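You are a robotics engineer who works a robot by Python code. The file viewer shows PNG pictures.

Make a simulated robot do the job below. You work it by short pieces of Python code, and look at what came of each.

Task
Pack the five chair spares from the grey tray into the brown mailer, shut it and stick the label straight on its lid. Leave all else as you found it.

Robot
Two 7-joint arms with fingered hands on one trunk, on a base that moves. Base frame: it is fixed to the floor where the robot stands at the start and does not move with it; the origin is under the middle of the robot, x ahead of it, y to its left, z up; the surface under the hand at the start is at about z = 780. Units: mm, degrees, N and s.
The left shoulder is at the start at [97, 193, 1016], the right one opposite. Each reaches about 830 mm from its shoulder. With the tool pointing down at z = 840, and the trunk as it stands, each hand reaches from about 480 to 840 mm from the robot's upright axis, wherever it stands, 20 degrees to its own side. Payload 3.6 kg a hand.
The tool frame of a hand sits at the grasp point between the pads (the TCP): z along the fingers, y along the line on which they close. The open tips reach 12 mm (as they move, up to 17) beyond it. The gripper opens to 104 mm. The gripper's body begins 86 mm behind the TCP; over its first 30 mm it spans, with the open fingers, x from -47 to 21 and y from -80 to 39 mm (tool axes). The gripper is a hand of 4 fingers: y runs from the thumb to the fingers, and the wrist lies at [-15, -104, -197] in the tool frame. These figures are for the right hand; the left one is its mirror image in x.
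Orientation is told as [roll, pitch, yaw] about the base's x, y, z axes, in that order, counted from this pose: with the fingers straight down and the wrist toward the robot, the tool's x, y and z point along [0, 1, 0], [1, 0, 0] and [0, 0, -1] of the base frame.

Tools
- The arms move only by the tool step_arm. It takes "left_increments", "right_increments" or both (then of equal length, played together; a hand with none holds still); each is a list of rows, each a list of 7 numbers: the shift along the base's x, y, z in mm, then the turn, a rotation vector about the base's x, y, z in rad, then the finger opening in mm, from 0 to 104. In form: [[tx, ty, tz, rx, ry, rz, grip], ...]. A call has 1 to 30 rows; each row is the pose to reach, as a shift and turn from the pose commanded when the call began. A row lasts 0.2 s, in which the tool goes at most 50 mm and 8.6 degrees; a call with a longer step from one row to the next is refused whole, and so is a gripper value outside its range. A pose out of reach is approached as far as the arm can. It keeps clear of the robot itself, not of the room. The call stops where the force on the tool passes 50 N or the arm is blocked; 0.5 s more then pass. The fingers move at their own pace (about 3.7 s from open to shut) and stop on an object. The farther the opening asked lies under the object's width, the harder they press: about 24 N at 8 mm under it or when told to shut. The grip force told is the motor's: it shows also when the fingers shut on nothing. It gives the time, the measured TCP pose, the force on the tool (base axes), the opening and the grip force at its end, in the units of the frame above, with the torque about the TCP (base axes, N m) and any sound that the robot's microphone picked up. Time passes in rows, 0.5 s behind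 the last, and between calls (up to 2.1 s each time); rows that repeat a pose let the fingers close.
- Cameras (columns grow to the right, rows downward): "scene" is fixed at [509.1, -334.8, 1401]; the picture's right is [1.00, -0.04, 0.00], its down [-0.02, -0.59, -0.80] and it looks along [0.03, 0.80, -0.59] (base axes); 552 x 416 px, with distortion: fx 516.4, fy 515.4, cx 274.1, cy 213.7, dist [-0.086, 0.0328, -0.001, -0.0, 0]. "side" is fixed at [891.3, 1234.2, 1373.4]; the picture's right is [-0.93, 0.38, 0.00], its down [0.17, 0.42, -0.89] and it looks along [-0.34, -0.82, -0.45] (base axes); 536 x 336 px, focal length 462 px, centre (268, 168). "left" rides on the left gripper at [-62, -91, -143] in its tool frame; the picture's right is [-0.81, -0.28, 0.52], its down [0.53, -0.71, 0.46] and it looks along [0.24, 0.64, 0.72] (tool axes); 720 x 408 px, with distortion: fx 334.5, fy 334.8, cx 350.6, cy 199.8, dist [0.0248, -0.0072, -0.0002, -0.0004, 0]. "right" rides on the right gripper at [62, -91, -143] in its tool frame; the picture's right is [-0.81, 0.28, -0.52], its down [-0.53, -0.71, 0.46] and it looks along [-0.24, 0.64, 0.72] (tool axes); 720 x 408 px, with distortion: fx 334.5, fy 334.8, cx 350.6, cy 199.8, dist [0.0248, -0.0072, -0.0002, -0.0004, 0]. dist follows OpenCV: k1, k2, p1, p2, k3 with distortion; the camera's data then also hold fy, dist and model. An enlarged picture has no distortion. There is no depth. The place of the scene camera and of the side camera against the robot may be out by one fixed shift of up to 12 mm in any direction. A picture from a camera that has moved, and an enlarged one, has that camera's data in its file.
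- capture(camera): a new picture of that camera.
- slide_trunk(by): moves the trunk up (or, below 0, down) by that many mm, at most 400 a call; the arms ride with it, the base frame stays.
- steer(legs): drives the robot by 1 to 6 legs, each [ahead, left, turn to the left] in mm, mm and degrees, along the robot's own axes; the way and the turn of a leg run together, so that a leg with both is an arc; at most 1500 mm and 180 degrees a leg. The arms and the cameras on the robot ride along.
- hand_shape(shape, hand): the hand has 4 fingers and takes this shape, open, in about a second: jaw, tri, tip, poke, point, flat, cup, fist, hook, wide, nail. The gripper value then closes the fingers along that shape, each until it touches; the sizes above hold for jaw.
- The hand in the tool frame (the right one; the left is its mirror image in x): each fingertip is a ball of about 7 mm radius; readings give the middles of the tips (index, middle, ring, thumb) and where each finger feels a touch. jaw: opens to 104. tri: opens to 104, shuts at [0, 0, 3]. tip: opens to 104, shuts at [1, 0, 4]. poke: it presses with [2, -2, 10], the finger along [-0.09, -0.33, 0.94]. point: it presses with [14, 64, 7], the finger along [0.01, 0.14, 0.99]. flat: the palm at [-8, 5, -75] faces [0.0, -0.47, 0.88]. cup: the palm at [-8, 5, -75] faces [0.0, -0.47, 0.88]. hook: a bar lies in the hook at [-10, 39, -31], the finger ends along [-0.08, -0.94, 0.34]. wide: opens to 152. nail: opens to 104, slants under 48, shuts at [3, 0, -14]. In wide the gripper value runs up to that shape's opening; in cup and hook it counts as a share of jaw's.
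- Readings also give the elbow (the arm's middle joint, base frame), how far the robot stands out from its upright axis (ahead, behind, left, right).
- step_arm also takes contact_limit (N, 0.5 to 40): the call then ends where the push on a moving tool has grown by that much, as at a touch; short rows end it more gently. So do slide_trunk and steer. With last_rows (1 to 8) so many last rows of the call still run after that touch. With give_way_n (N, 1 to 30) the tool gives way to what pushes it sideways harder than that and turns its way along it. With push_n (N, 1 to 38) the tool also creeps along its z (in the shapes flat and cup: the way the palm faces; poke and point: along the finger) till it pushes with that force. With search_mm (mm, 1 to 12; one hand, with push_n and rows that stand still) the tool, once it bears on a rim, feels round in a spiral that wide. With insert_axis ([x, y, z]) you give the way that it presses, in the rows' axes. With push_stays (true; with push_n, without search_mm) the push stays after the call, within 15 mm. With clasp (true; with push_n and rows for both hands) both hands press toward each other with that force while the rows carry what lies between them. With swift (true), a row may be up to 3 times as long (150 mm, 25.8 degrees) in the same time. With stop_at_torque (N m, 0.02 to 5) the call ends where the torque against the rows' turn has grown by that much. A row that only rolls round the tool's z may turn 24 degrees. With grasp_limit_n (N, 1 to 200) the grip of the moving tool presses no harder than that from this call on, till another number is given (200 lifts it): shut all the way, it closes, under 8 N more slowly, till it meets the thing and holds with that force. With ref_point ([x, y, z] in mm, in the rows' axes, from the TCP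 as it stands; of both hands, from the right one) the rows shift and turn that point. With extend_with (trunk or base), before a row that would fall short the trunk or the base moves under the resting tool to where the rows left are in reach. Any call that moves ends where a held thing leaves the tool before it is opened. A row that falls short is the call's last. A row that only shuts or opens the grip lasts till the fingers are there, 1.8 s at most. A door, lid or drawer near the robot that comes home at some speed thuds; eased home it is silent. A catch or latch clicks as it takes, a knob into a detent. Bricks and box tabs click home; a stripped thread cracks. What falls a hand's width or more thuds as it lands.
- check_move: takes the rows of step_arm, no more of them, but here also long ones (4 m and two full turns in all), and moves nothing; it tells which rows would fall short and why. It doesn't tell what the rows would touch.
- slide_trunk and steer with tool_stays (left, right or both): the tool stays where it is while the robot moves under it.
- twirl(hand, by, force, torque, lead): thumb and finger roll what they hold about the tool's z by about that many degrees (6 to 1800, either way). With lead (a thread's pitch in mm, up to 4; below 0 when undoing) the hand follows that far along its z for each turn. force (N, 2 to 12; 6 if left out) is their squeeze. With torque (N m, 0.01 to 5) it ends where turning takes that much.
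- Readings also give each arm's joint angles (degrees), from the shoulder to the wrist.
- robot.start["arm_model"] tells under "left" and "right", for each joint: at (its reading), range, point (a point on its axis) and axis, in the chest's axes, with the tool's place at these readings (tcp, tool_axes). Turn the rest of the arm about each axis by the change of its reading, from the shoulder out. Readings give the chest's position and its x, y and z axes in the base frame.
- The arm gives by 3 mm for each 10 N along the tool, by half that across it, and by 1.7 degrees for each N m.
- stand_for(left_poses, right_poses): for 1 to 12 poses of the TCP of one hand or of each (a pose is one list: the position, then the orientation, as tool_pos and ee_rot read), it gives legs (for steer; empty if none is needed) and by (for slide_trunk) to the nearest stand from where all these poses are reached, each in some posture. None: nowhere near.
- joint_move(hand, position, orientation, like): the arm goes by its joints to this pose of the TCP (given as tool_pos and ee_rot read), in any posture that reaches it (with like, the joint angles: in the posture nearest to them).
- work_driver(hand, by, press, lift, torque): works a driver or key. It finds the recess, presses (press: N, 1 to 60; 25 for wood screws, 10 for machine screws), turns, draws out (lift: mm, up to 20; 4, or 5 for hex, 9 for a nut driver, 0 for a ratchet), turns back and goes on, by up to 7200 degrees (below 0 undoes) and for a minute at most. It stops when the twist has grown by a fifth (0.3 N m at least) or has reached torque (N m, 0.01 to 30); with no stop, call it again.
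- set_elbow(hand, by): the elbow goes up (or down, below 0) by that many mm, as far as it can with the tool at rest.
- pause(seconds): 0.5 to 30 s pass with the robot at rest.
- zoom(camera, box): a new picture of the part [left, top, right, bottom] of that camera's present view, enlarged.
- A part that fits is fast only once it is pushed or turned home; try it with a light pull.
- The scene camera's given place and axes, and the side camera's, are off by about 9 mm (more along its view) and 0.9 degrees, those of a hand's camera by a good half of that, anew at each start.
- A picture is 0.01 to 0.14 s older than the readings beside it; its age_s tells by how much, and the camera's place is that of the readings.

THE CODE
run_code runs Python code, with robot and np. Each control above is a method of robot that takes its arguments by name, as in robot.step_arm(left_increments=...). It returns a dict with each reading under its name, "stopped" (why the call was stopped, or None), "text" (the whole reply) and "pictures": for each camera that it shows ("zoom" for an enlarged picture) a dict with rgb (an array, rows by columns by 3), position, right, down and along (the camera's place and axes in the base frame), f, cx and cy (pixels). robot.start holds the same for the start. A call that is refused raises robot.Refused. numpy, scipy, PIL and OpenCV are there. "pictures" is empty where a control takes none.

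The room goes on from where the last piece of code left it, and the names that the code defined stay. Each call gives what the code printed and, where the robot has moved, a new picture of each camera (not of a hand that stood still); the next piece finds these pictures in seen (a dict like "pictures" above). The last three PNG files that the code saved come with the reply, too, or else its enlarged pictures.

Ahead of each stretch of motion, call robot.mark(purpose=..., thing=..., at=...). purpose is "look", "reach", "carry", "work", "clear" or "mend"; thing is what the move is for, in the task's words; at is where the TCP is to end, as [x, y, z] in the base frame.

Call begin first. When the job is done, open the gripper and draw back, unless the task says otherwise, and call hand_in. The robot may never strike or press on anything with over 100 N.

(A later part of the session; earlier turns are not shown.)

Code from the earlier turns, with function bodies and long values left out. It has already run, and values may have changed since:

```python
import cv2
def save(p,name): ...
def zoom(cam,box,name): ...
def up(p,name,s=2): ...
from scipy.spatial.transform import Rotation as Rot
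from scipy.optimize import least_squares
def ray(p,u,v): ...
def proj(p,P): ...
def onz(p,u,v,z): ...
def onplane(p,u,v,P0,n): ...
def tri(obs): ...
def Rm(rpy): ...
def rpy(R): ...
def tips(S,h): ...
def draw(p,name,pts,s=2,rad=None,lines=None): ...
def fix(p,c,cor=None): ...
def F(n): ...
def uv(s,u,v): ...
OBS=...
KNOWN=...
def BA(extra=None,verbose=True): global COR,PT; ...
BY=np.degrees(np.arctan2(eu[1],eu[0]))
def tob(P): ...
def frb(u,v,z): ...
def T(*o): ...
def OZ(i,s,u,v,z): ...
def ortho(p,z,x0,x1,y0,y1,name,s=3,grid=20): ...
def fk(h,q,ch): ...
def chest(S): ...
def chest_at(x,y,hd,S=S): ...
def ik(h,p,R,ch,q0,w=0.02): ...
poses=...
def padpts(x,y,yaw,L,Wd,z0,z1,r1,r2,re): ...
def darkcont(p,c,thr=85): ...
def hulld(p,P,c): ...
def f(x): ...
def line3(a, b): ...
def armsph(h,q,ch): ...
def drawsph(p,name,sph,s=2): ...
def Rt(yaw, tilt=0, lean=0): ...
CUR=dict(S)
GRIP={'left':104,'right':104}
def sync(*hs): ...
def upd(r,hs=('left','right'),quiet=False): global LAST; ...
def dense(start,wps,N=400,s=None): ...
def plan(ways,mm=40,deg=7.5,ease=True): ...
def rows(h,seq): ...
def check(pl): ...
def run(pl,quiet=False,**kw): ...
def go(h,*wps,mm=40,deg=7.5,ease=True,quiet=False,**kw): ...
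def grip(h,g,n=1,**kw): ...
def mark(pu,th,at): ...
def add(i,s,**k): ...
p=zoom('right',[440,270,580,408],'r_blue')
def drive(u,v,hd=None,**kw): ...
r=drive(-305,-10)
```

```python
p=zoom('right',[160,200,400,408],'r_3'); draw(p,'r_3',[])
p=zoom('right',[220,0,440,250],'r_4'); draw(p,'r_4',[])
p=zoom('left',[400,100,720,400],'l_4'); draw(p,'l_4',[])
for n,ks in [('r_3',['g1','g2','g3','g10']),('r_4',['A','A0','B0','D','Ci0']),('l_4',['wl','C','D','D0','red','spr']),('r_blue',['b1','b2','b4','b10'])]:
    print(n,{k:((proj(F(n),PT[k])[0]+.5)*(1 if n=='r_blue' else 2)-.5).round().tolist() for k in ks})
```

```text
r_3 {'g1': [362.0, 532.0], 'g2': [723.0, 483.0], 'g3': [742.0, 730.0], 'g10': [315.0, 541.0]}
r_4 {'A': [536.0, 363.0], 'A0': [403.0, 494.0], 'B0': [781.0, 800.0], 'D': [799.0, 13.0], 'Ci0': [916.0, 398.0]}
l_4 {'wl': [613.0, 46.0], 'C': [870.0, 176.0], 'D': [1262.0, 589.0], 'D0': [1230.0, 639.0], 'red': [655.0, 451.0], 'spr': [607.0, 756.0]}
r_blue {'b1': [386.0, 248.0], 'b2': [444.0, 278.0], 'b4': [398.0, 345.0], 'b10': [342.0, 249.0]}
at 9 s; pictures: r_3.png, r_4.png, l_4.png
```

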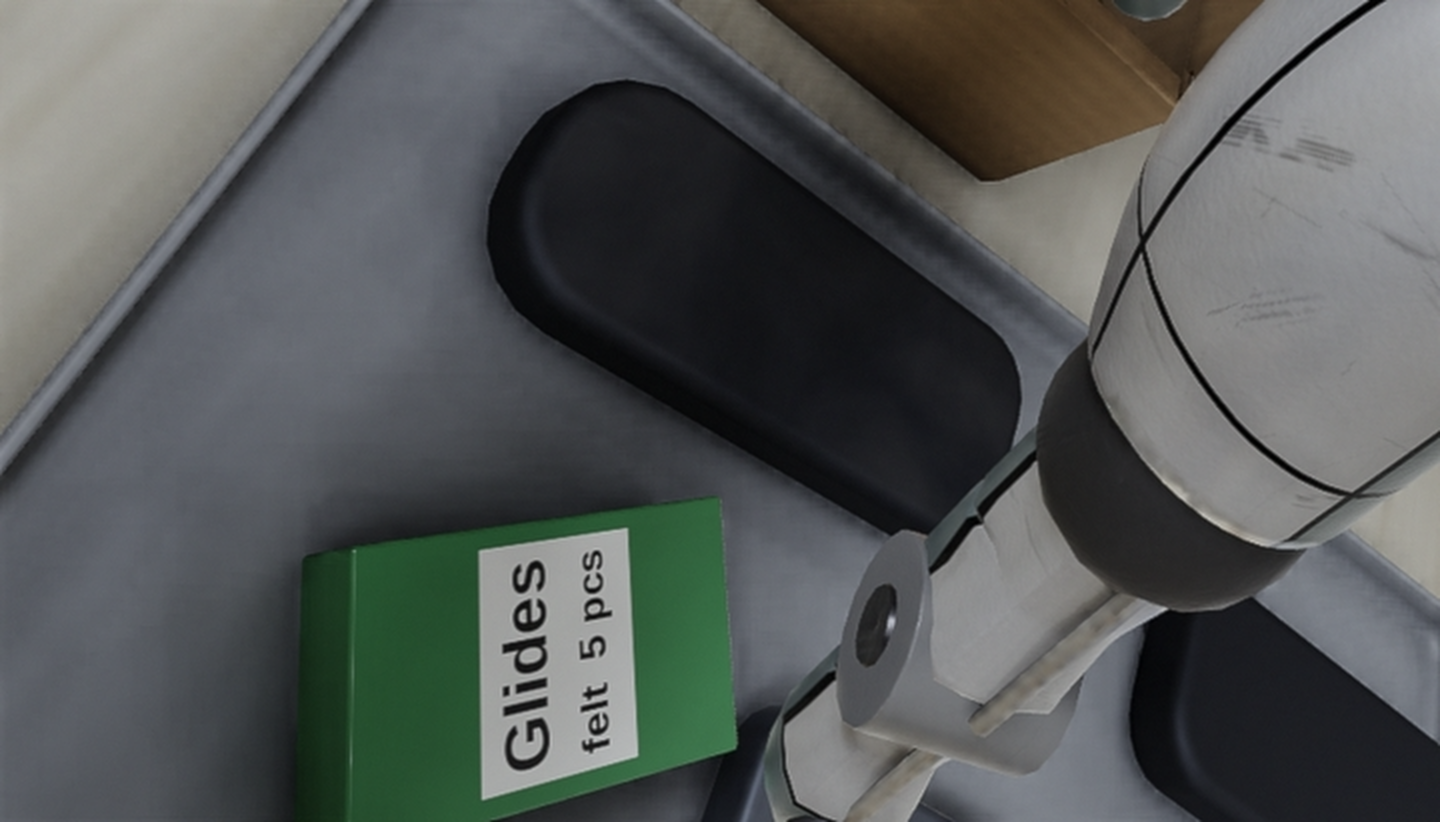

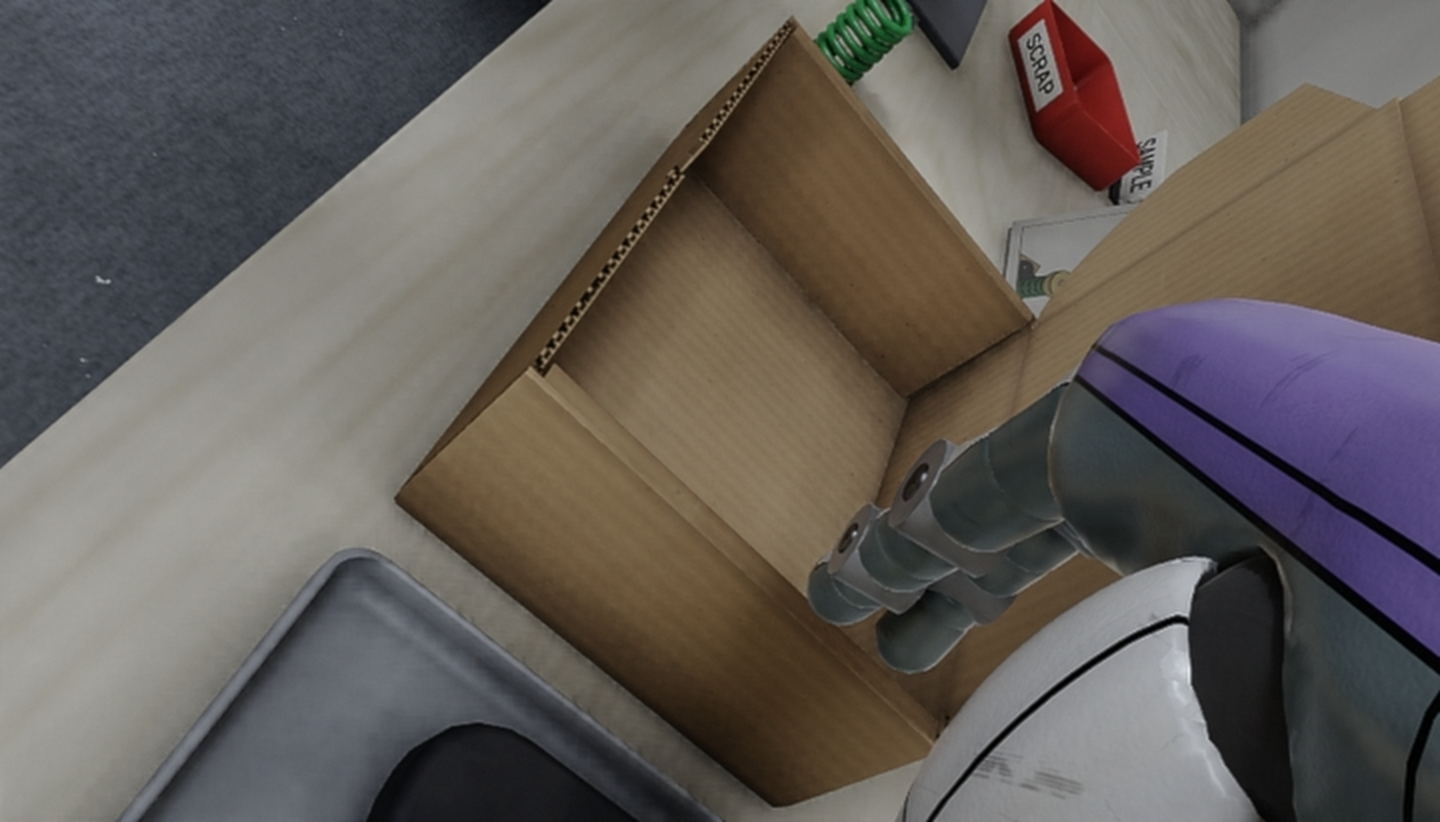

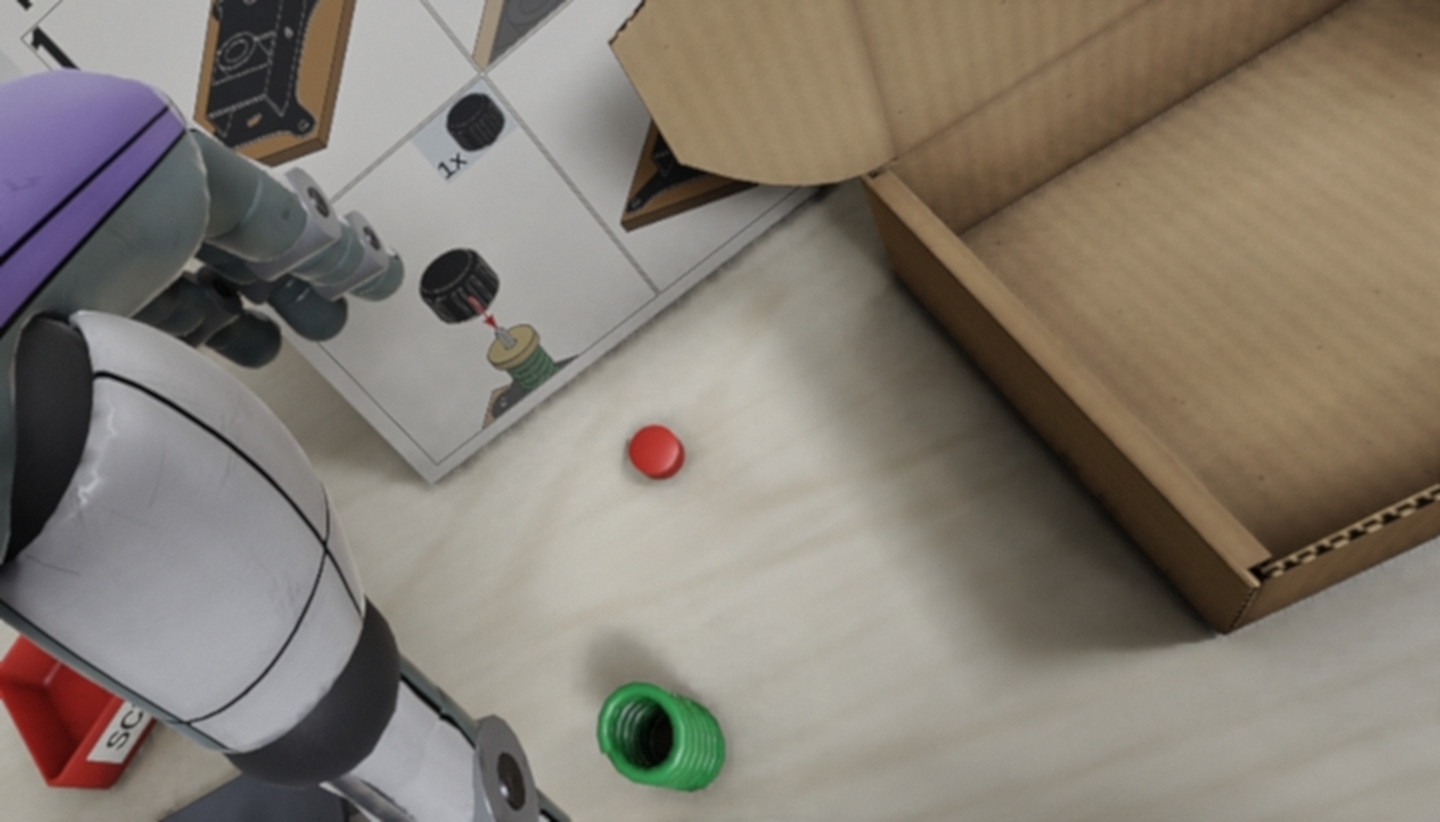

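```python
add('r_3',2,g1=(354,548),g2=(720,498),g3=(738,748),g10=(302,558))
add('r_4',2,A=(532,368),A0=(397,498),B0=(777,805),D=(792,17),Ci0=(908,398),n1=(679,170),n2=(703,141),wl=(1304,84),Ri2=(843,590),Rm2=(912,636))
add('l_4',2,wl=(611,43),C=(863,177),D=(1254,583),D0=(1222,632),red=(657,452),spr=(610,752),Li2=(379,276),Lm2=(321,314),Lr2=(254,341))
add('r_blue',1,b1=(375,256),b2=(433,285),b4=(386,354),b10=(331,257),b3=(448,379)); add('r_t1',2,b3=(1207,237)); add('r_2',2,b3=(1351,288))
tr,tl=tips(CUR,'right'),tips(CUR,'left')
KNOWN.update(Ri2=(tr[0],.7),Rm2=(tr[1],.7),Li2=(tl[0],.7),Lm2=(tl[1],.7),Lr2=(tl[2],.7))
BA()
print({k:tob(PT[k]).round(1).tolist() for k in ['A','A0','B0','C','D','D0','Ci0','n1','n2','g1','g2','g3','g4','b1','b2','b3','b4']})
D1=[(F(n),darkcont(F(n),c,t)) for n,c,t in [('r_p1',[620,165,805],75),('s_t1',[620,165,805],75),('l_3',[620,165,805],75),('r_2',[620,165,805],65)]]
c=darkcont(F('r_3'),[610,170,805],42); D1.append((F('r_3'),c[(c[:,0]<440)|((c[:,1]<210)&(c[:,0]<514))]))
D2=[(F(n),darkcont(F(n),c,65)) for n,c in [('r_t1',[820,112,805]),('s_t2',[820,112,805]),('r_2',[820,112,805]),('l_3',[770,130,805])]]
def f(x):
    P1=padpts(*x[:3],*x[6:13]);P2=padpts(*x[3:6],*x[6:13])+[0,0,x[13]]
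    return np.concatenate([hulld(p,P1,c) for p,c in D1]+[hulld(p,P2,c) for p,c in D2]+[[x[13]]])
s=least_squares(f,[622,170,-8.5,827,115,168,138,58,784,804,26,18,5,0],loss='soft_l1',f_scale=.4,jac=lambda x:np.array([(f(x+.1*e)-f(x-.1*e))/.2 for e in np.eye(14)]).T,max_nfev=25)
PAD=s.x; print(s.x,np.median(np.abs(s.fun)),tob([*PAD[:2],0]),tob([*PAD[3:5],0]))
print('rim',tob(line3((F('s_t1'),uv(2,0,46),uv(2,1104,135)),(F('r_p1'),uv(2,0,469),uv(2,1040,0)))))
print('rim',tob(line3((F('r_3'),uv(2,672,0),uv(2,1088,327)),(F('l_3'),uv(2,14,222),uv(2,405,820)))))
```

```text
A [526.7 262.1 854.9] [0.4 0.8 0.7 0.7 1.5 0.6 0.7]
A0 [527.3 262.3 780.2] [0.9 2.1 0.3 0.3 0.6 0.7]
B0 [684.8 236.3 779.9] [0.5 0.8 0.8 1.2]
D [565.9 506.4 855.1] [0.1 0.4 0.3 0.4]
C [723.7 481.6 855.6] [2.1 0.1 1.7 0.5]
Ci0 [719.2 473.3 783.8] [1.3 1.7 0.5 1.2]
n1 [544.7 372.9 854.5] [1.5 0.3 0.7 1.2 0.3]
n2 [549.  395.9 854.2] [1.2 0.  0.3 1.3 0.1]
g1 [547.4  96.  806.2] [0.3 0.8 0.1 0.2 0.5 0.2]
g2 [611.2 123.1 806.3] [0.1 0.6 0.4 0.4 0.7 0.8]
g3 [628.8  82.2 806.5] [0.1 0.8 0.8 0.3 0.8 0.8]
g4 [564.8  55.1 806.1] [0.2 0.9 0.2 0.3 0.9]
g40 [564.8  55.  782.9] [0.3 0.6 0.5 1. ]
g10 [547.3  95.9 783.2] [0.3 1.2 0.5 0.2 0.5 0.4]
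b1 [804.8  41.5 805.6] [0.6 0.4 0.3 0.4 0.8]
b10 [804.9  41.8 782.6] [0.3 0.8 0.4 0.8 1. ]
b2 [873.5  55.  804.4] [0.6 0.6 1.2 0.6]
b4 [813.8  -1.9 804.9] [1.7 0.4 0.7 0.9]
red [725.7 605.7 788.7] [0.5 0.5 0.9]
spr [632.5 679.4 826.6] [0.3 0.4 0.4]
Lth [287.4 399.7 914.5] [0.6 0.2]
Lix [405.7 393.8 913.2] [0.2]
Lrg [408.1 427.6 916.4] [0.]
Rrg [479.8 -28.4 967.5] [0.4]
Rth [360.6  -0.9 966.1] [0.2]
Rix [478.7   5.6 965. ] [0.4]
wl [731.1 532.7 979.5] [0.7 0.3 0.7 0.6 0.3]
D0 [566.7 506.4 781.3] [1.1 0.4 0.5]
Ri2 [575.6 190.6 926.2] [0.6]
Rm2 [591.9 188.3 929.8] [0.3]
Li2 [ 690.1  614.5 1012.7] [0.1]
Lm2 [ 694.7  631.4 1011.9] [0.3]
Lr2 [ 697.9  647.6 1016.7] [0.5]
b3 [884.1  11.2 803.4] [0.1 0.9 1. ]
s [1.03, -5.25, 3.87, 0.46, 0.23, 0.5]
d [-0.52, 0.24, -14.99, -0.28, -0.23, 0.42]
l [-0.04, -7.63, 6.22, 0.48, 0.3, 0.47]
r [0.85, 2.75, 7.07, -0.01, -0.4, 0.33]
{'A': [1.5, 0.2, 854.9], 'A0': [2.1, 0.5, 780.2], 'B0': [161.7, -0.2, 779.9], 'C': [161.2, 248.1, 855.6], 'D': [1.5, 247.7, 855.1], 'D0': [2.3, 247.7, 781.3], 'Ci0': [158.1, 239.3, 783.8], 'n1': [1.8, 112.5, 854.5], 'n2': [2.3, 135.8, 854.2], 'g1': [48.3, -160.5, 806.2], 'g2': [107.0, -123.7, 806.3], 'g3': [130.8, -161.3, 806.5], 'g4': [71.9, -198.1, 806.1], 'b1': [311.0, -173.5, 805.6], 'b2': [376.7, -149.3, 804.4], 'b3': [394.1, -190.9, 803.4], 'b4': [326.8, -215.0, 804.9]}
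[623.5 168.4  -8.6 831.3 113.2 167.3 141.9  57.4 781.7 800.8  23.5  21.2   5.2  -1. ] 0.5053044576741542 [112. -77.   0.] [325.8 -98.6   0. ]
rim [[ 16.6 -24.8 791.1]
 [246.6 -26.8 792.8]]
rim [[268.9 -27.6 793. ]
 [ 30.  -27.8 795.7]]
at 9 s; pictures: none, as the robot has not moved
```

```python
R1=Rt(81.4,-10)
mark('reach','first arm pad',frb(117,-78,797))
r=go('right',(frb(95,-92,865),R1,75),(frb(117,-78,817),R1,65),mm=25)
print(tob(tips(CUR,'right')))
p=zoom('right',[220,150,480,400],'r_5'); draw(p,'r_5',[])
p=zoom('side',[175,135,255,190],'d_5'); draw(p,'d_5',[])
```

```text
t 11.3 stopped: None | right joints allow a turn about the tool's z of: [100.0, -190.0]
  right box [118.4 -75.2 816.4] rot [-10.1, 0.1, 81.5] F [-0.6, 0.8, -0.7] w 59.0 g 0.1 q [ 95.  52. -77. 122.  79. -54. -29.] elb [ -35. -439. 1016.]
[[ 110.8  -37.8  811.4]
 [ 127.6  -38.5  814.5]
 [ 133.6  -82.1  876.7]
 [ 118.7 -110.   812.8]]
at 11 s; pictures: scene, right, side, r_5.png, d_5.png
```

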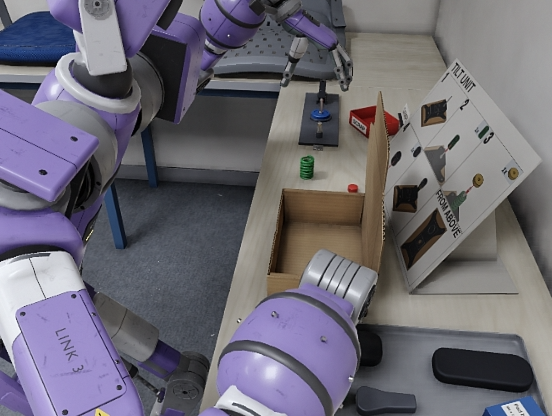

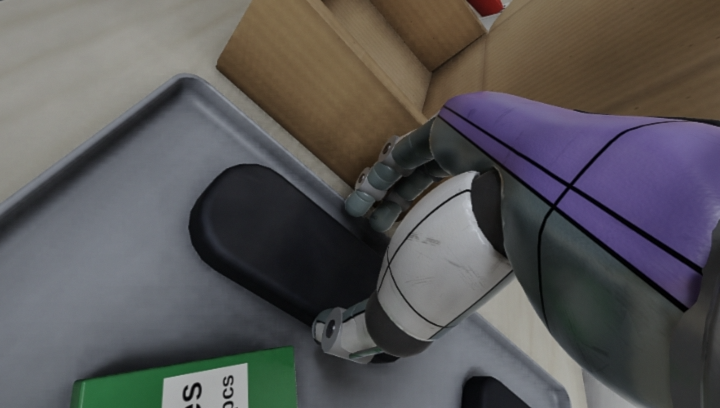

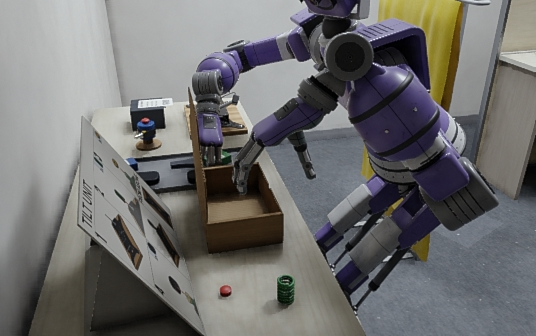

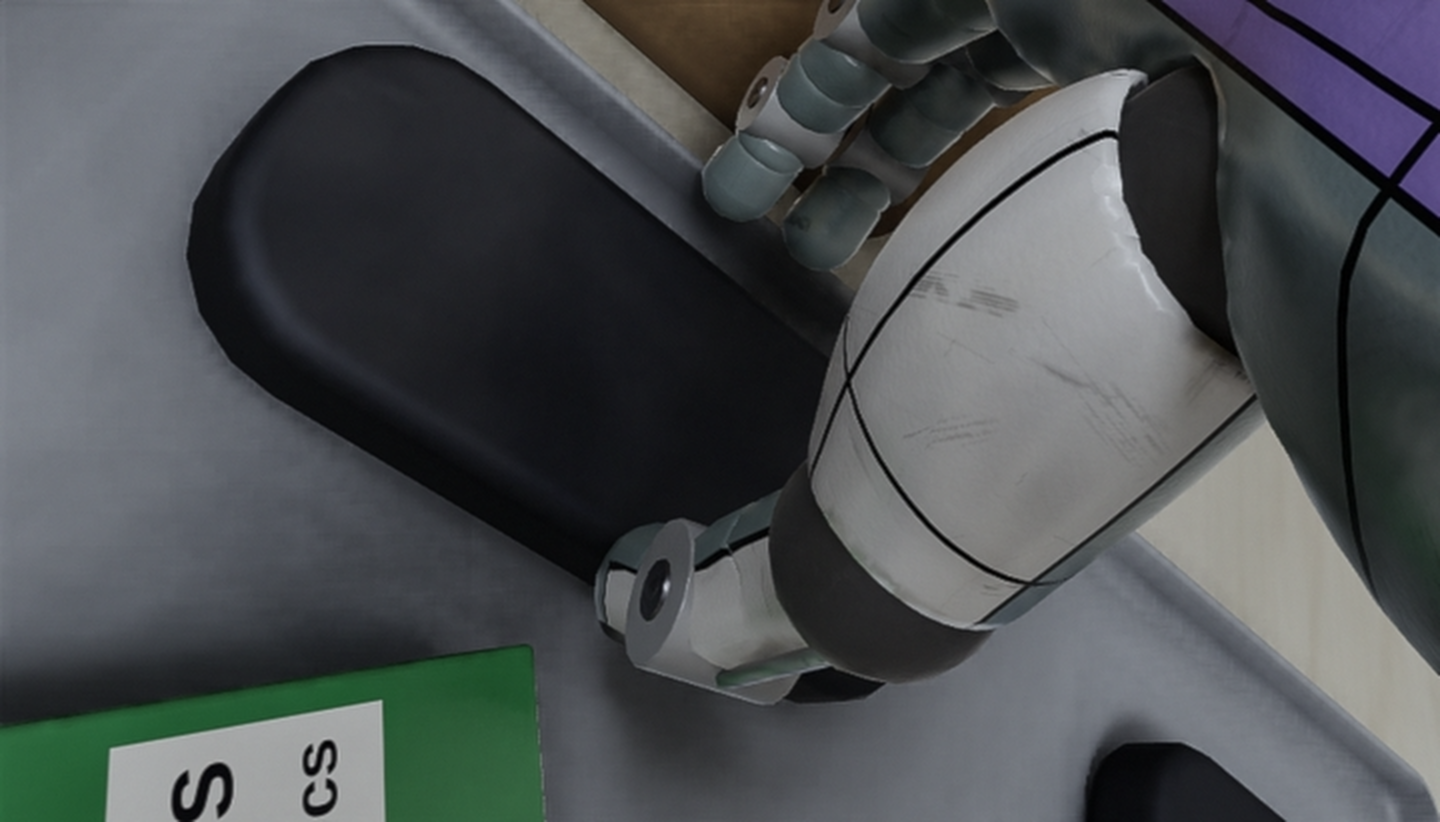

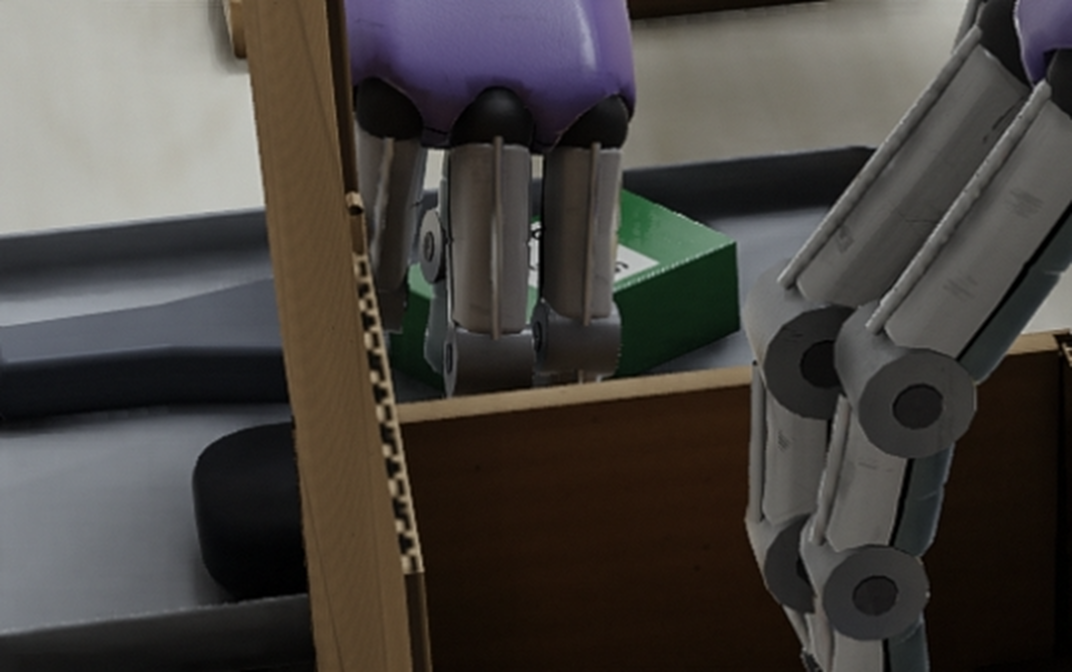

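```python
def OB(i,s,z,*uvs): return np.array([tob(OZ(i,s,u,v,z)) for u,v in uvs])
print(OB('r_5',2,800.5,(600,172),(800,332)),OB('r_5',2,785,(300,412),(580,577)),OB('r_5',2,806,(531,645)),OB('r_5',2,795,(520,0),(700,162),(1140,533)))
P1=padpts(*PAD[:3],*PAD[6:13]); q=F('r_5'); H=cv2.convexHull(proj(q,P1).astype(np.float32),returnPoints=False)[:,0]
draw(q,'r_5',tips(CUR,'right'),rad=7,lines=[P1[np.r_[H,H[0]]]])
```

```text
[[ 89.  -49.2 800.5]
 [138.7 -49.1 800.5]] [[  70.3 -105.   785. ]
 [ 122.2 -103.8  785. ]] [[ 107.5 -122.9  806. ]] [[ 62.8 -25.2 795. ]
 [108.6 -27.2 795. ]
 [255.6 -27.3 795. ]]
at 11 s; pictures: r_5.png
```

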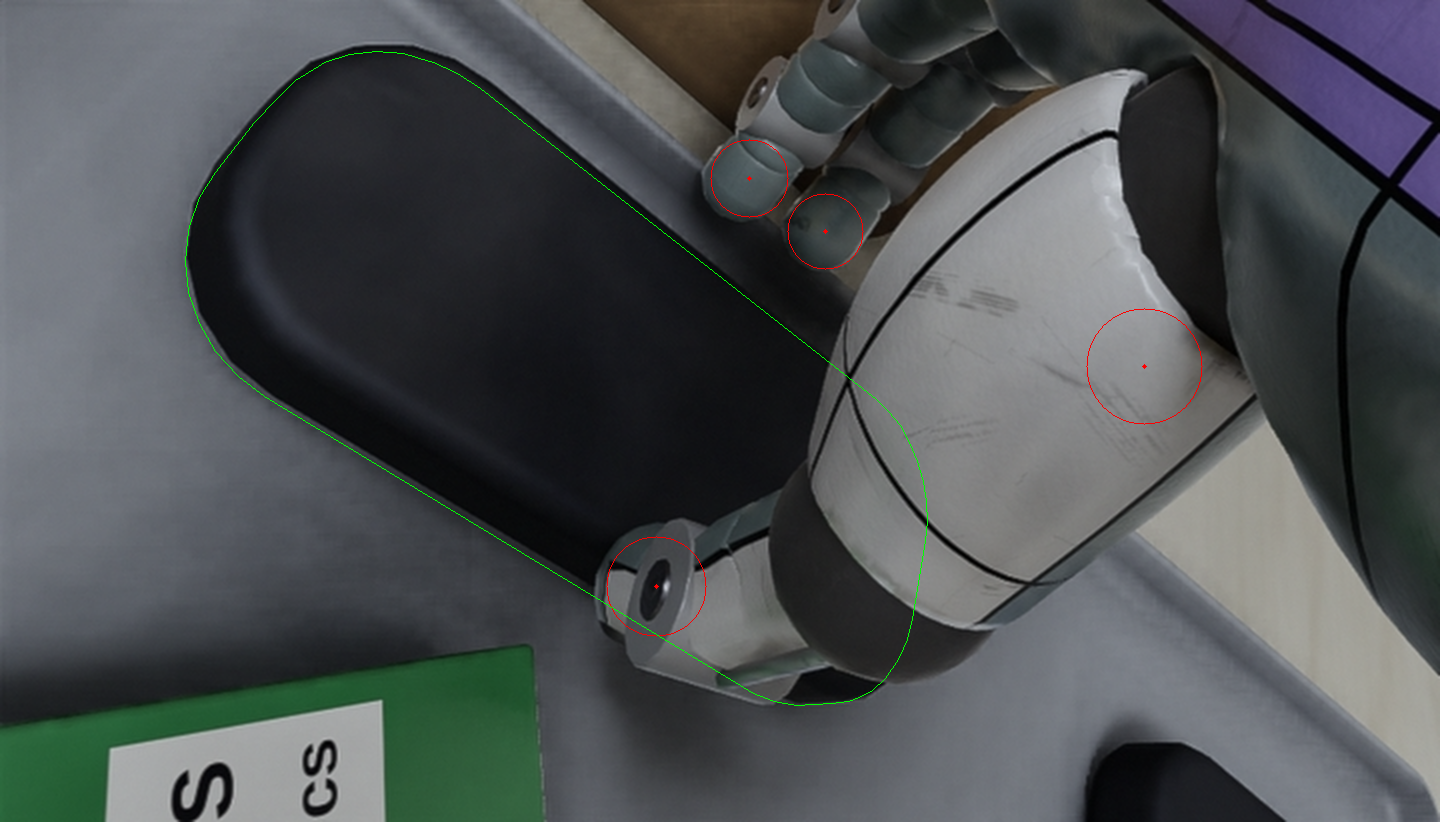

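```python
sync('right')
r=go('right',(frb(118,-78.7,810),R1,71),(frb(118,-78.7,796.5),R1,71),mm=8,contact_limit=6)
print(tob(tips(CUR,'right')))
if CUR['right_tool_pos'][2]<799.5:
    r=grip('right',48); print(tob(tips(CUR,'right'))); print(r['text'])
```

```text
t 12.8 stopped: None | right_touch: [-, [-7.5, 50.4, 2.5], -, -] / right joints allow a turn about the tool's z of: [110.0, -190.0]
  right box [116.5 -80.4 798.2] rot [-10.1, -0.3, 81.4] F [0.8, -1.8, 3.4] w 71.0 g 0.1 q [ 92.  52. -78. 121.  77. -51. -31.] elb [ -40. -441. 1011.]
[[ 107.8  -37.5  793. ]
 [ 125.8  -40.3  796.5]
 [ 131.6  -87.2  858.1]
 [ 117.5 -123.7  795.1]]
t 14.3 stopped: None | left_mean force: [0.14, -0.07, 0.1] / right_mean force: [0.03, 0.33, 3.17] / right_touch: [[9.4, 30.4, 6.0], [-8.1, 28.5, 4.0], -, [0.2, -27.0, 2.0]] / right joints allow a turn about the tool's z of: [110.0, -190.0]
  right box [117.1 -78.3 797.2] rot [-9.9, -0.3, 81.4] F [0.1, 1.5, 3.2] w 47.9 g 9.0 q [ 92.  52. -78. 121.  77. -52. -30.] elb [ -39. -436. 1009.]
[[ 108.   -44.2  791.7]
 [ 126.6  -45.6  795.5]
 [ 131.8  -85.8  861. ]
 [ 118.1 -110.   794.5]]
t: 14.3
left_tool_pos: [633.8, 632.1, 1015.8]
left_ee_rot: [0.0, 0.0, -9.9]
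left_ft_force: [0.4, -0.3, 0.2]
left_mean force: [0.14, -0.07, 0.1]
left_moment: [0.0, 0.03, -0.01]
left_gripper_width: 103.6
left_grasp_force: 0.0
left_shape: jaw
left_fingertips: [[-6.0, 57.9, 3.7], [11.5, 59.6, 4.4], [28.2, 60.0, -0.6], [0.0, -58.7, 2.2]]
left_joint angles: [17.1, 63.8, 59.8, 133.0, 81.5, -104.3, 20.1]
left_elbow: [369.3, 763.7, 996.4]
right_tool_pos: [628.4, 166.3, 797.2]
right_ee_rot: [-9.9, -0.3, 81.4]
right_ft_force: [0.1, 1.5, 3.2]
right_mean force: [0.03, 0.33, 3.17]
right_moment: [0.16, 0.01, 0.0]
right_gripper_width: 47.9
right_grasp_force: 9.0
right_shape: tri
right_fingertips: [[9.6, 34.1, 4.1], [-9.3, 32.6, 3.5], [-25.4, -7.3, -60.4], [-0.3, -31.8, 2.6]]
right_touch: [[9.4, 30.4, 6.0], [-8.1, 28.5, 4.0], -, [0.2, -27.0, 2.0]]
right_joint angles: [92.2, 52.0, -78.1, 121.1, 77.4, -51.6, -30.4]
right_elbow: [417.1, -162.6, 1008.6]
right joints allow a turn about the tool's z of: [110.0, -190.0]
trunk travel left (down, up): [-343.0, 193.0]
robot x, y, heading: [225.7, 297.5, -9.9]
stands out: [460.0, 275.0, 552.0, 488.0]
chest position: [284.5, 286.1, 1120.4]
chest axes: [[0.8352, -0.1462, -0.5301], [0.1723, 0.985, -0.0001], [0.5222, -0.0913, 0.8479]]
at 14 s; pictures: scene, right, side
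```

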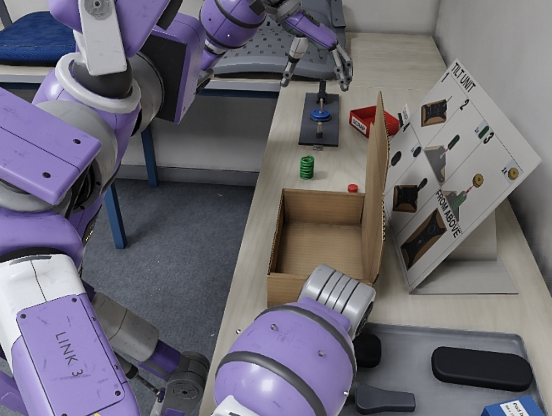

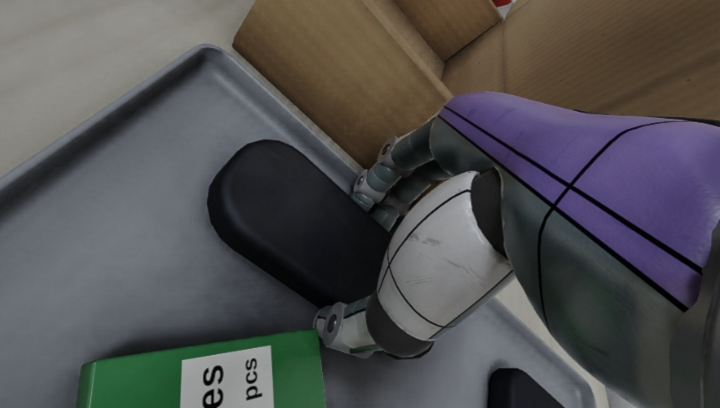

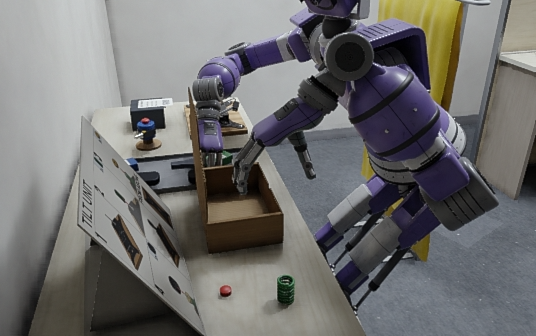

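```python
RB=Rt(BY+90,-10)
mark('carry','first arm pad',frb(89,168,798))
GRIP['right']=42
r=go('right',(frb(116,-80,822),R1,42),(frb(80,-66,878),RB,42),(frb(76,20,900),RB,42),(frb(80,140,895),RB,42),(frb(86,168,876),RB,42),mm=32)
print(tob(tips(CUR,'right')))
p=zoom('right',[130,60,480,400],'r_6'); draw(p,'r_6',[])
p=zoom('left',[440,0,720,340],'l_6'); draw(p,'l_6',[])
```

```text
t 17.3 stopped: None | right_touch: [[9.4, 28.1, 3.5], [-9.1, 27.0, 4.4], -, [-0.6, -28.4, 3.4]] / right joints allow a turn about the tool's z of: [80.0, -100.0]
  right box [ 83.4 165.8 877.3] rot [-9.9, 0.2, 80.9] F [-0.6, -0.6, -1.0] w 47.6 g 17.7 q [106.   8. -81. 109.  63. -66.   6.] elb [  79. -222. 1025.]
[[ 75.  198.  872.6]
 [ 93.4 197.5 874.4]
 [ 96.4 161.4 945.2]
 [ 83.7 133.4 874.5]]
at 17 s; pictures: scene, right, side, r_6.png, l_6.png
```

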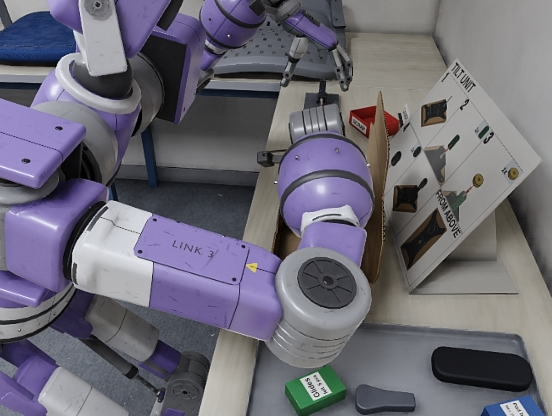

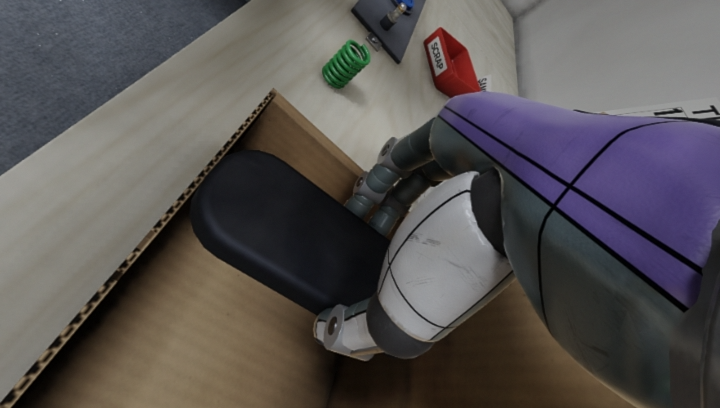

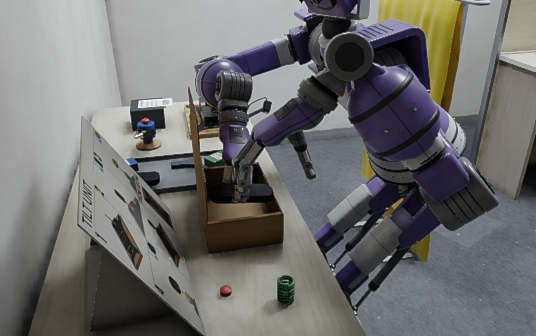

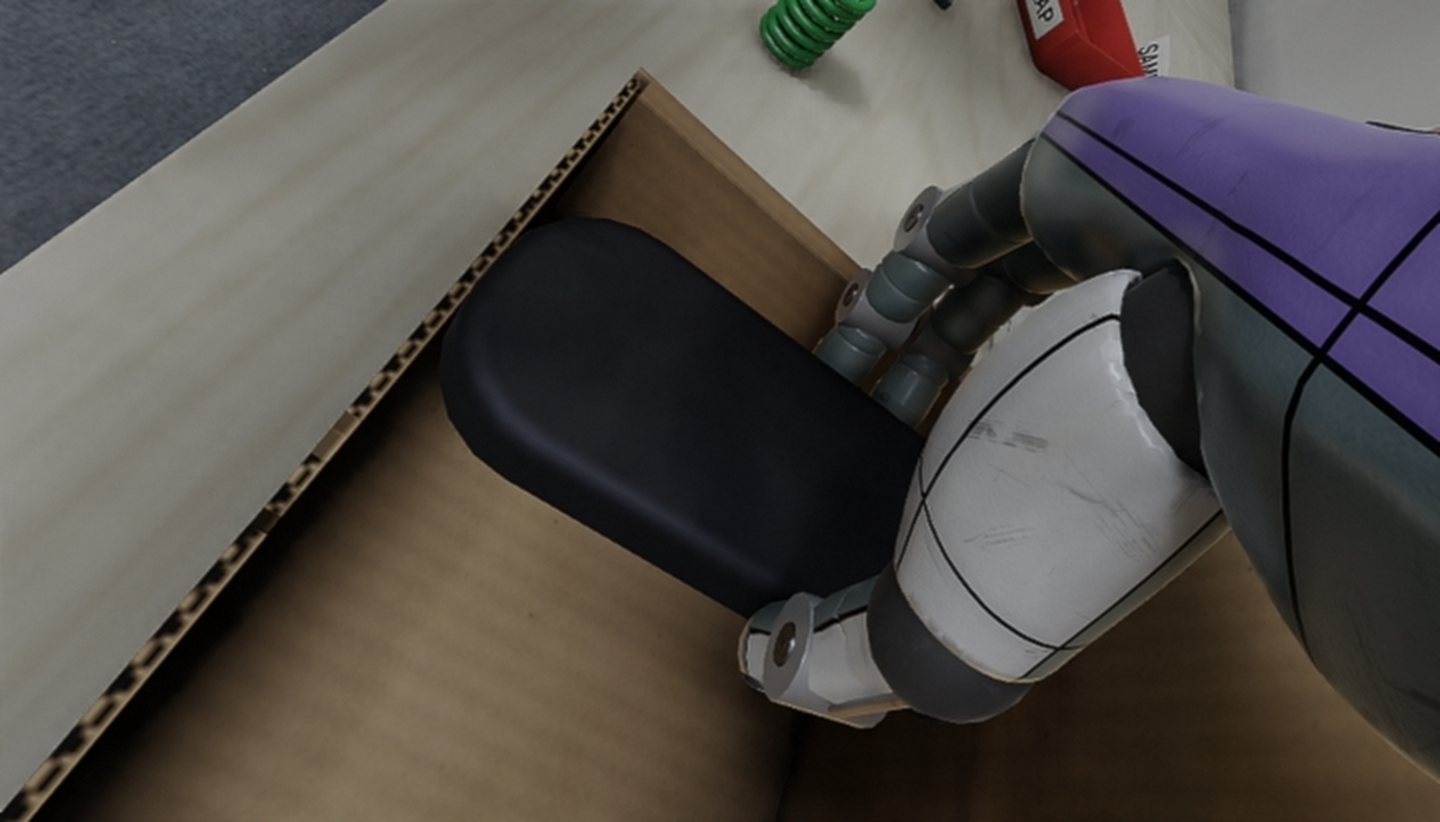

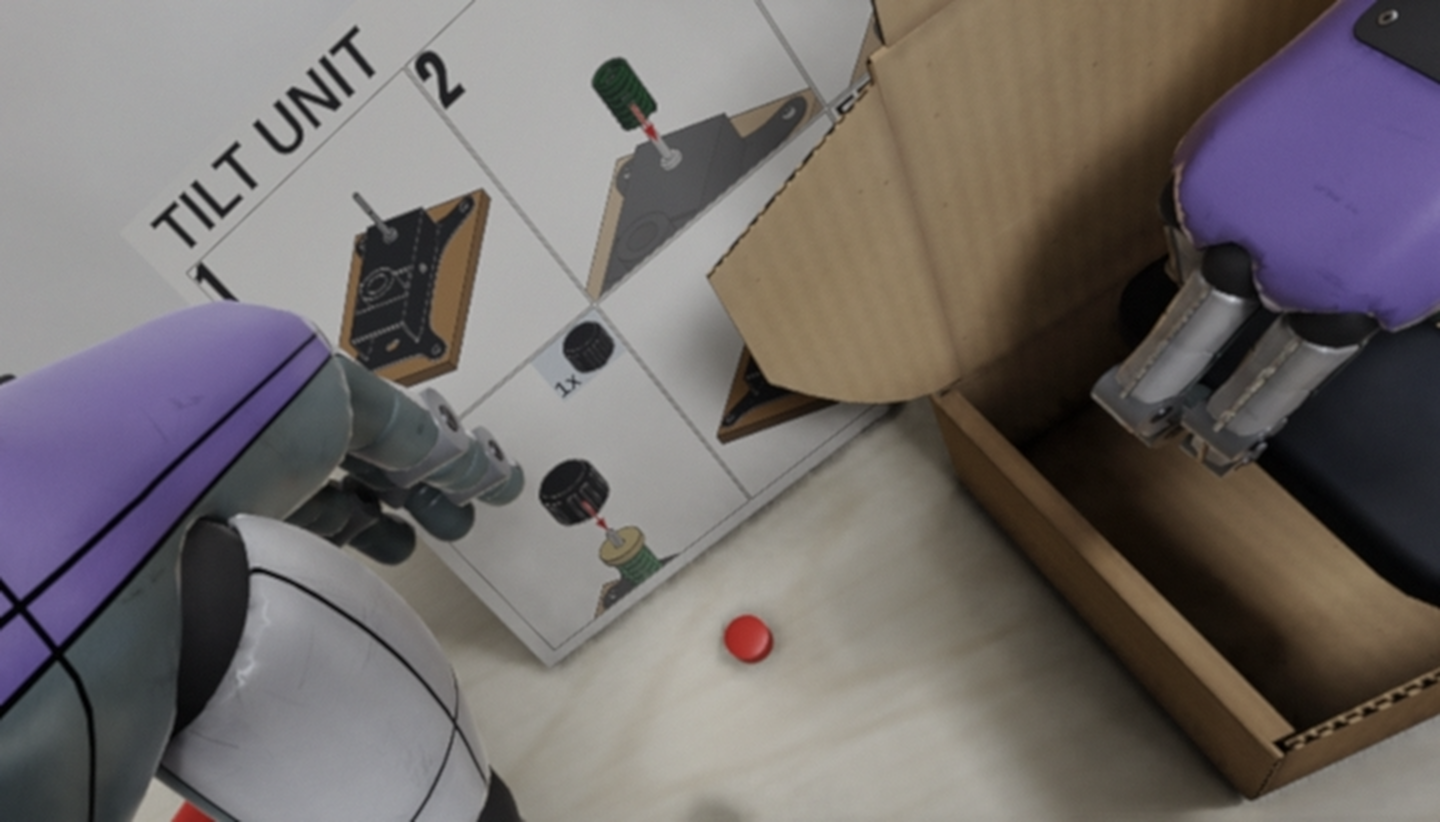

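```python
p=zoom('side',[190,150,290,225],'d_6')
dz=np.array(CUR['right_tool_pos'])-frb(117.1,-78.3,797.2)
P1=padpts(*PAD[:3],*PAD[6:13])+dz; q=F('d_6'); H=cv2.convexHull(proj(q,P1).astype(np.float32),returnPoints=False)[:,0]
draw(q,'d_6',[],s=3,lines=[P1[np.r_[H,H[0]]],[frb(158,8,855),frb(158,239,855),frb(4.5,239,855),frb(4.5,8,855),frb(158,8,855)]])
print(tob(P1).min(0),tob(P1).max(0))
```

```text
[  7.3 138.  861.8] [149.3 196.3 880.9]
at 17 s; pictures: d_6.png
```

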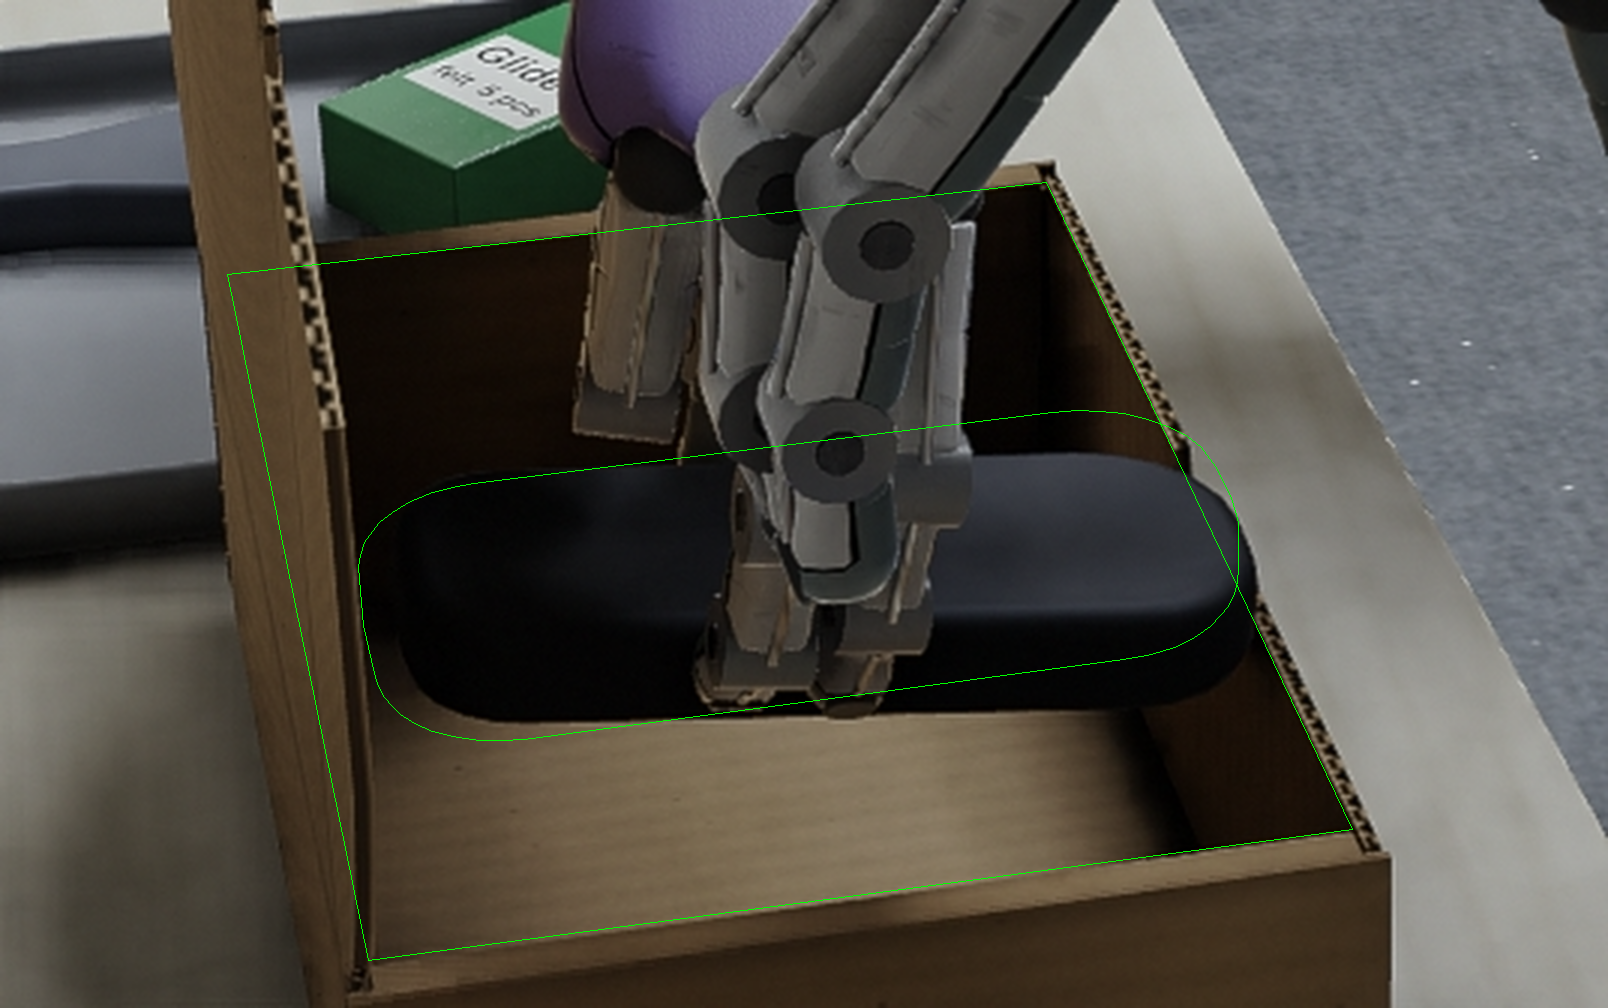

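```python
def arm(h): return np.array([[*tob(P),r] for P,r in armsph(h,CUR[h+'_joint angles'],chest(CUR))])
print(arm('right')[:7])
sync('right')
mark('carry','first arm pad',frb(94,168,797))
r=go('right',(frb(92,168,864),RB,42),(frb(94,168,815),RB,42),mm=18)
r=go('right',(frb(94,168,797),RB,42),mm=6,contact_limit=5)
print(arm('right')[:7])
p=zoom('left',[500,20,720,300],'l_6'); draw(p,'l_6',[])
```

```text
[[  67.2   62.3 1074.    45. ]
 [  73.8   13.7 1064.4   48. ]
 [  80.4  -35.  1054.7   62. ]
 [  85.6  -73.9 1047.    65. ]
 [  90.9 -112.7 1039.3   60. ]
 [  97.5 -161.4 1029.6   50. ]
 [  77.3 -223.  1025.3   58. ]]
t 18.7 stopped: None | right_touch: [[8.7, 27.8, 4.3], [-8.7, 27.3, 3.8], -, [-0.1, -28.0, 2.9]] / right joints allow a turn about the tool's z of: [100.0, -100.0]
  right box [ 95.6 168.8 813.9] rot [-10.0, 0.1, 80.9] F [0.1, -0.3, -1.2] w 47.4 g 16.8 q [ 99.   8. -86. 104.  57. -60.   2.] elb [  63. -222.  992.]
t 20.3 stopped: stopped in row 5 (right hand): the force on the tool changed by as much as was asked; the commanded pose now lies on the row's line, as far along as the tool got | right_touch: [[9.4, 27.5, 4.6], [-8.9, 26.1, 4.3], -, [-0.1, -28.5, 2.6]] / right joints allow a turn about the tool's z of: [100.0, -100.0] / stopped in row 5 (right hand): the force on the tool changed by as much as was asked; the commanded pose now lies on the row's line, as far along as the tool got
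  right box [ 97.  168.3 800.8] rot [-9.8, 0.1, 81.1] F [0.6, 0.3, 0.6] w 47.7 g 16.2 q [ 98.   8. -86. 102.  56. -58.   1.] elb [  61. -224.  982.]
[[  80.7   64.5  998.3   45. ]
 [  82.2   14.7  993.8   48. ]
 [  83.6  -35.1  989.3   62. ]
 [  84.7  -74.9  985.7   65. ]
 [  85.8 -114.7  982.1   60. ]
 [  87.2 -164.5  977.6   50. ]
 [  62.2 -224.1  983.9   58. ]]
at 20 s; pictures: scene, right, side, l_6.png
```

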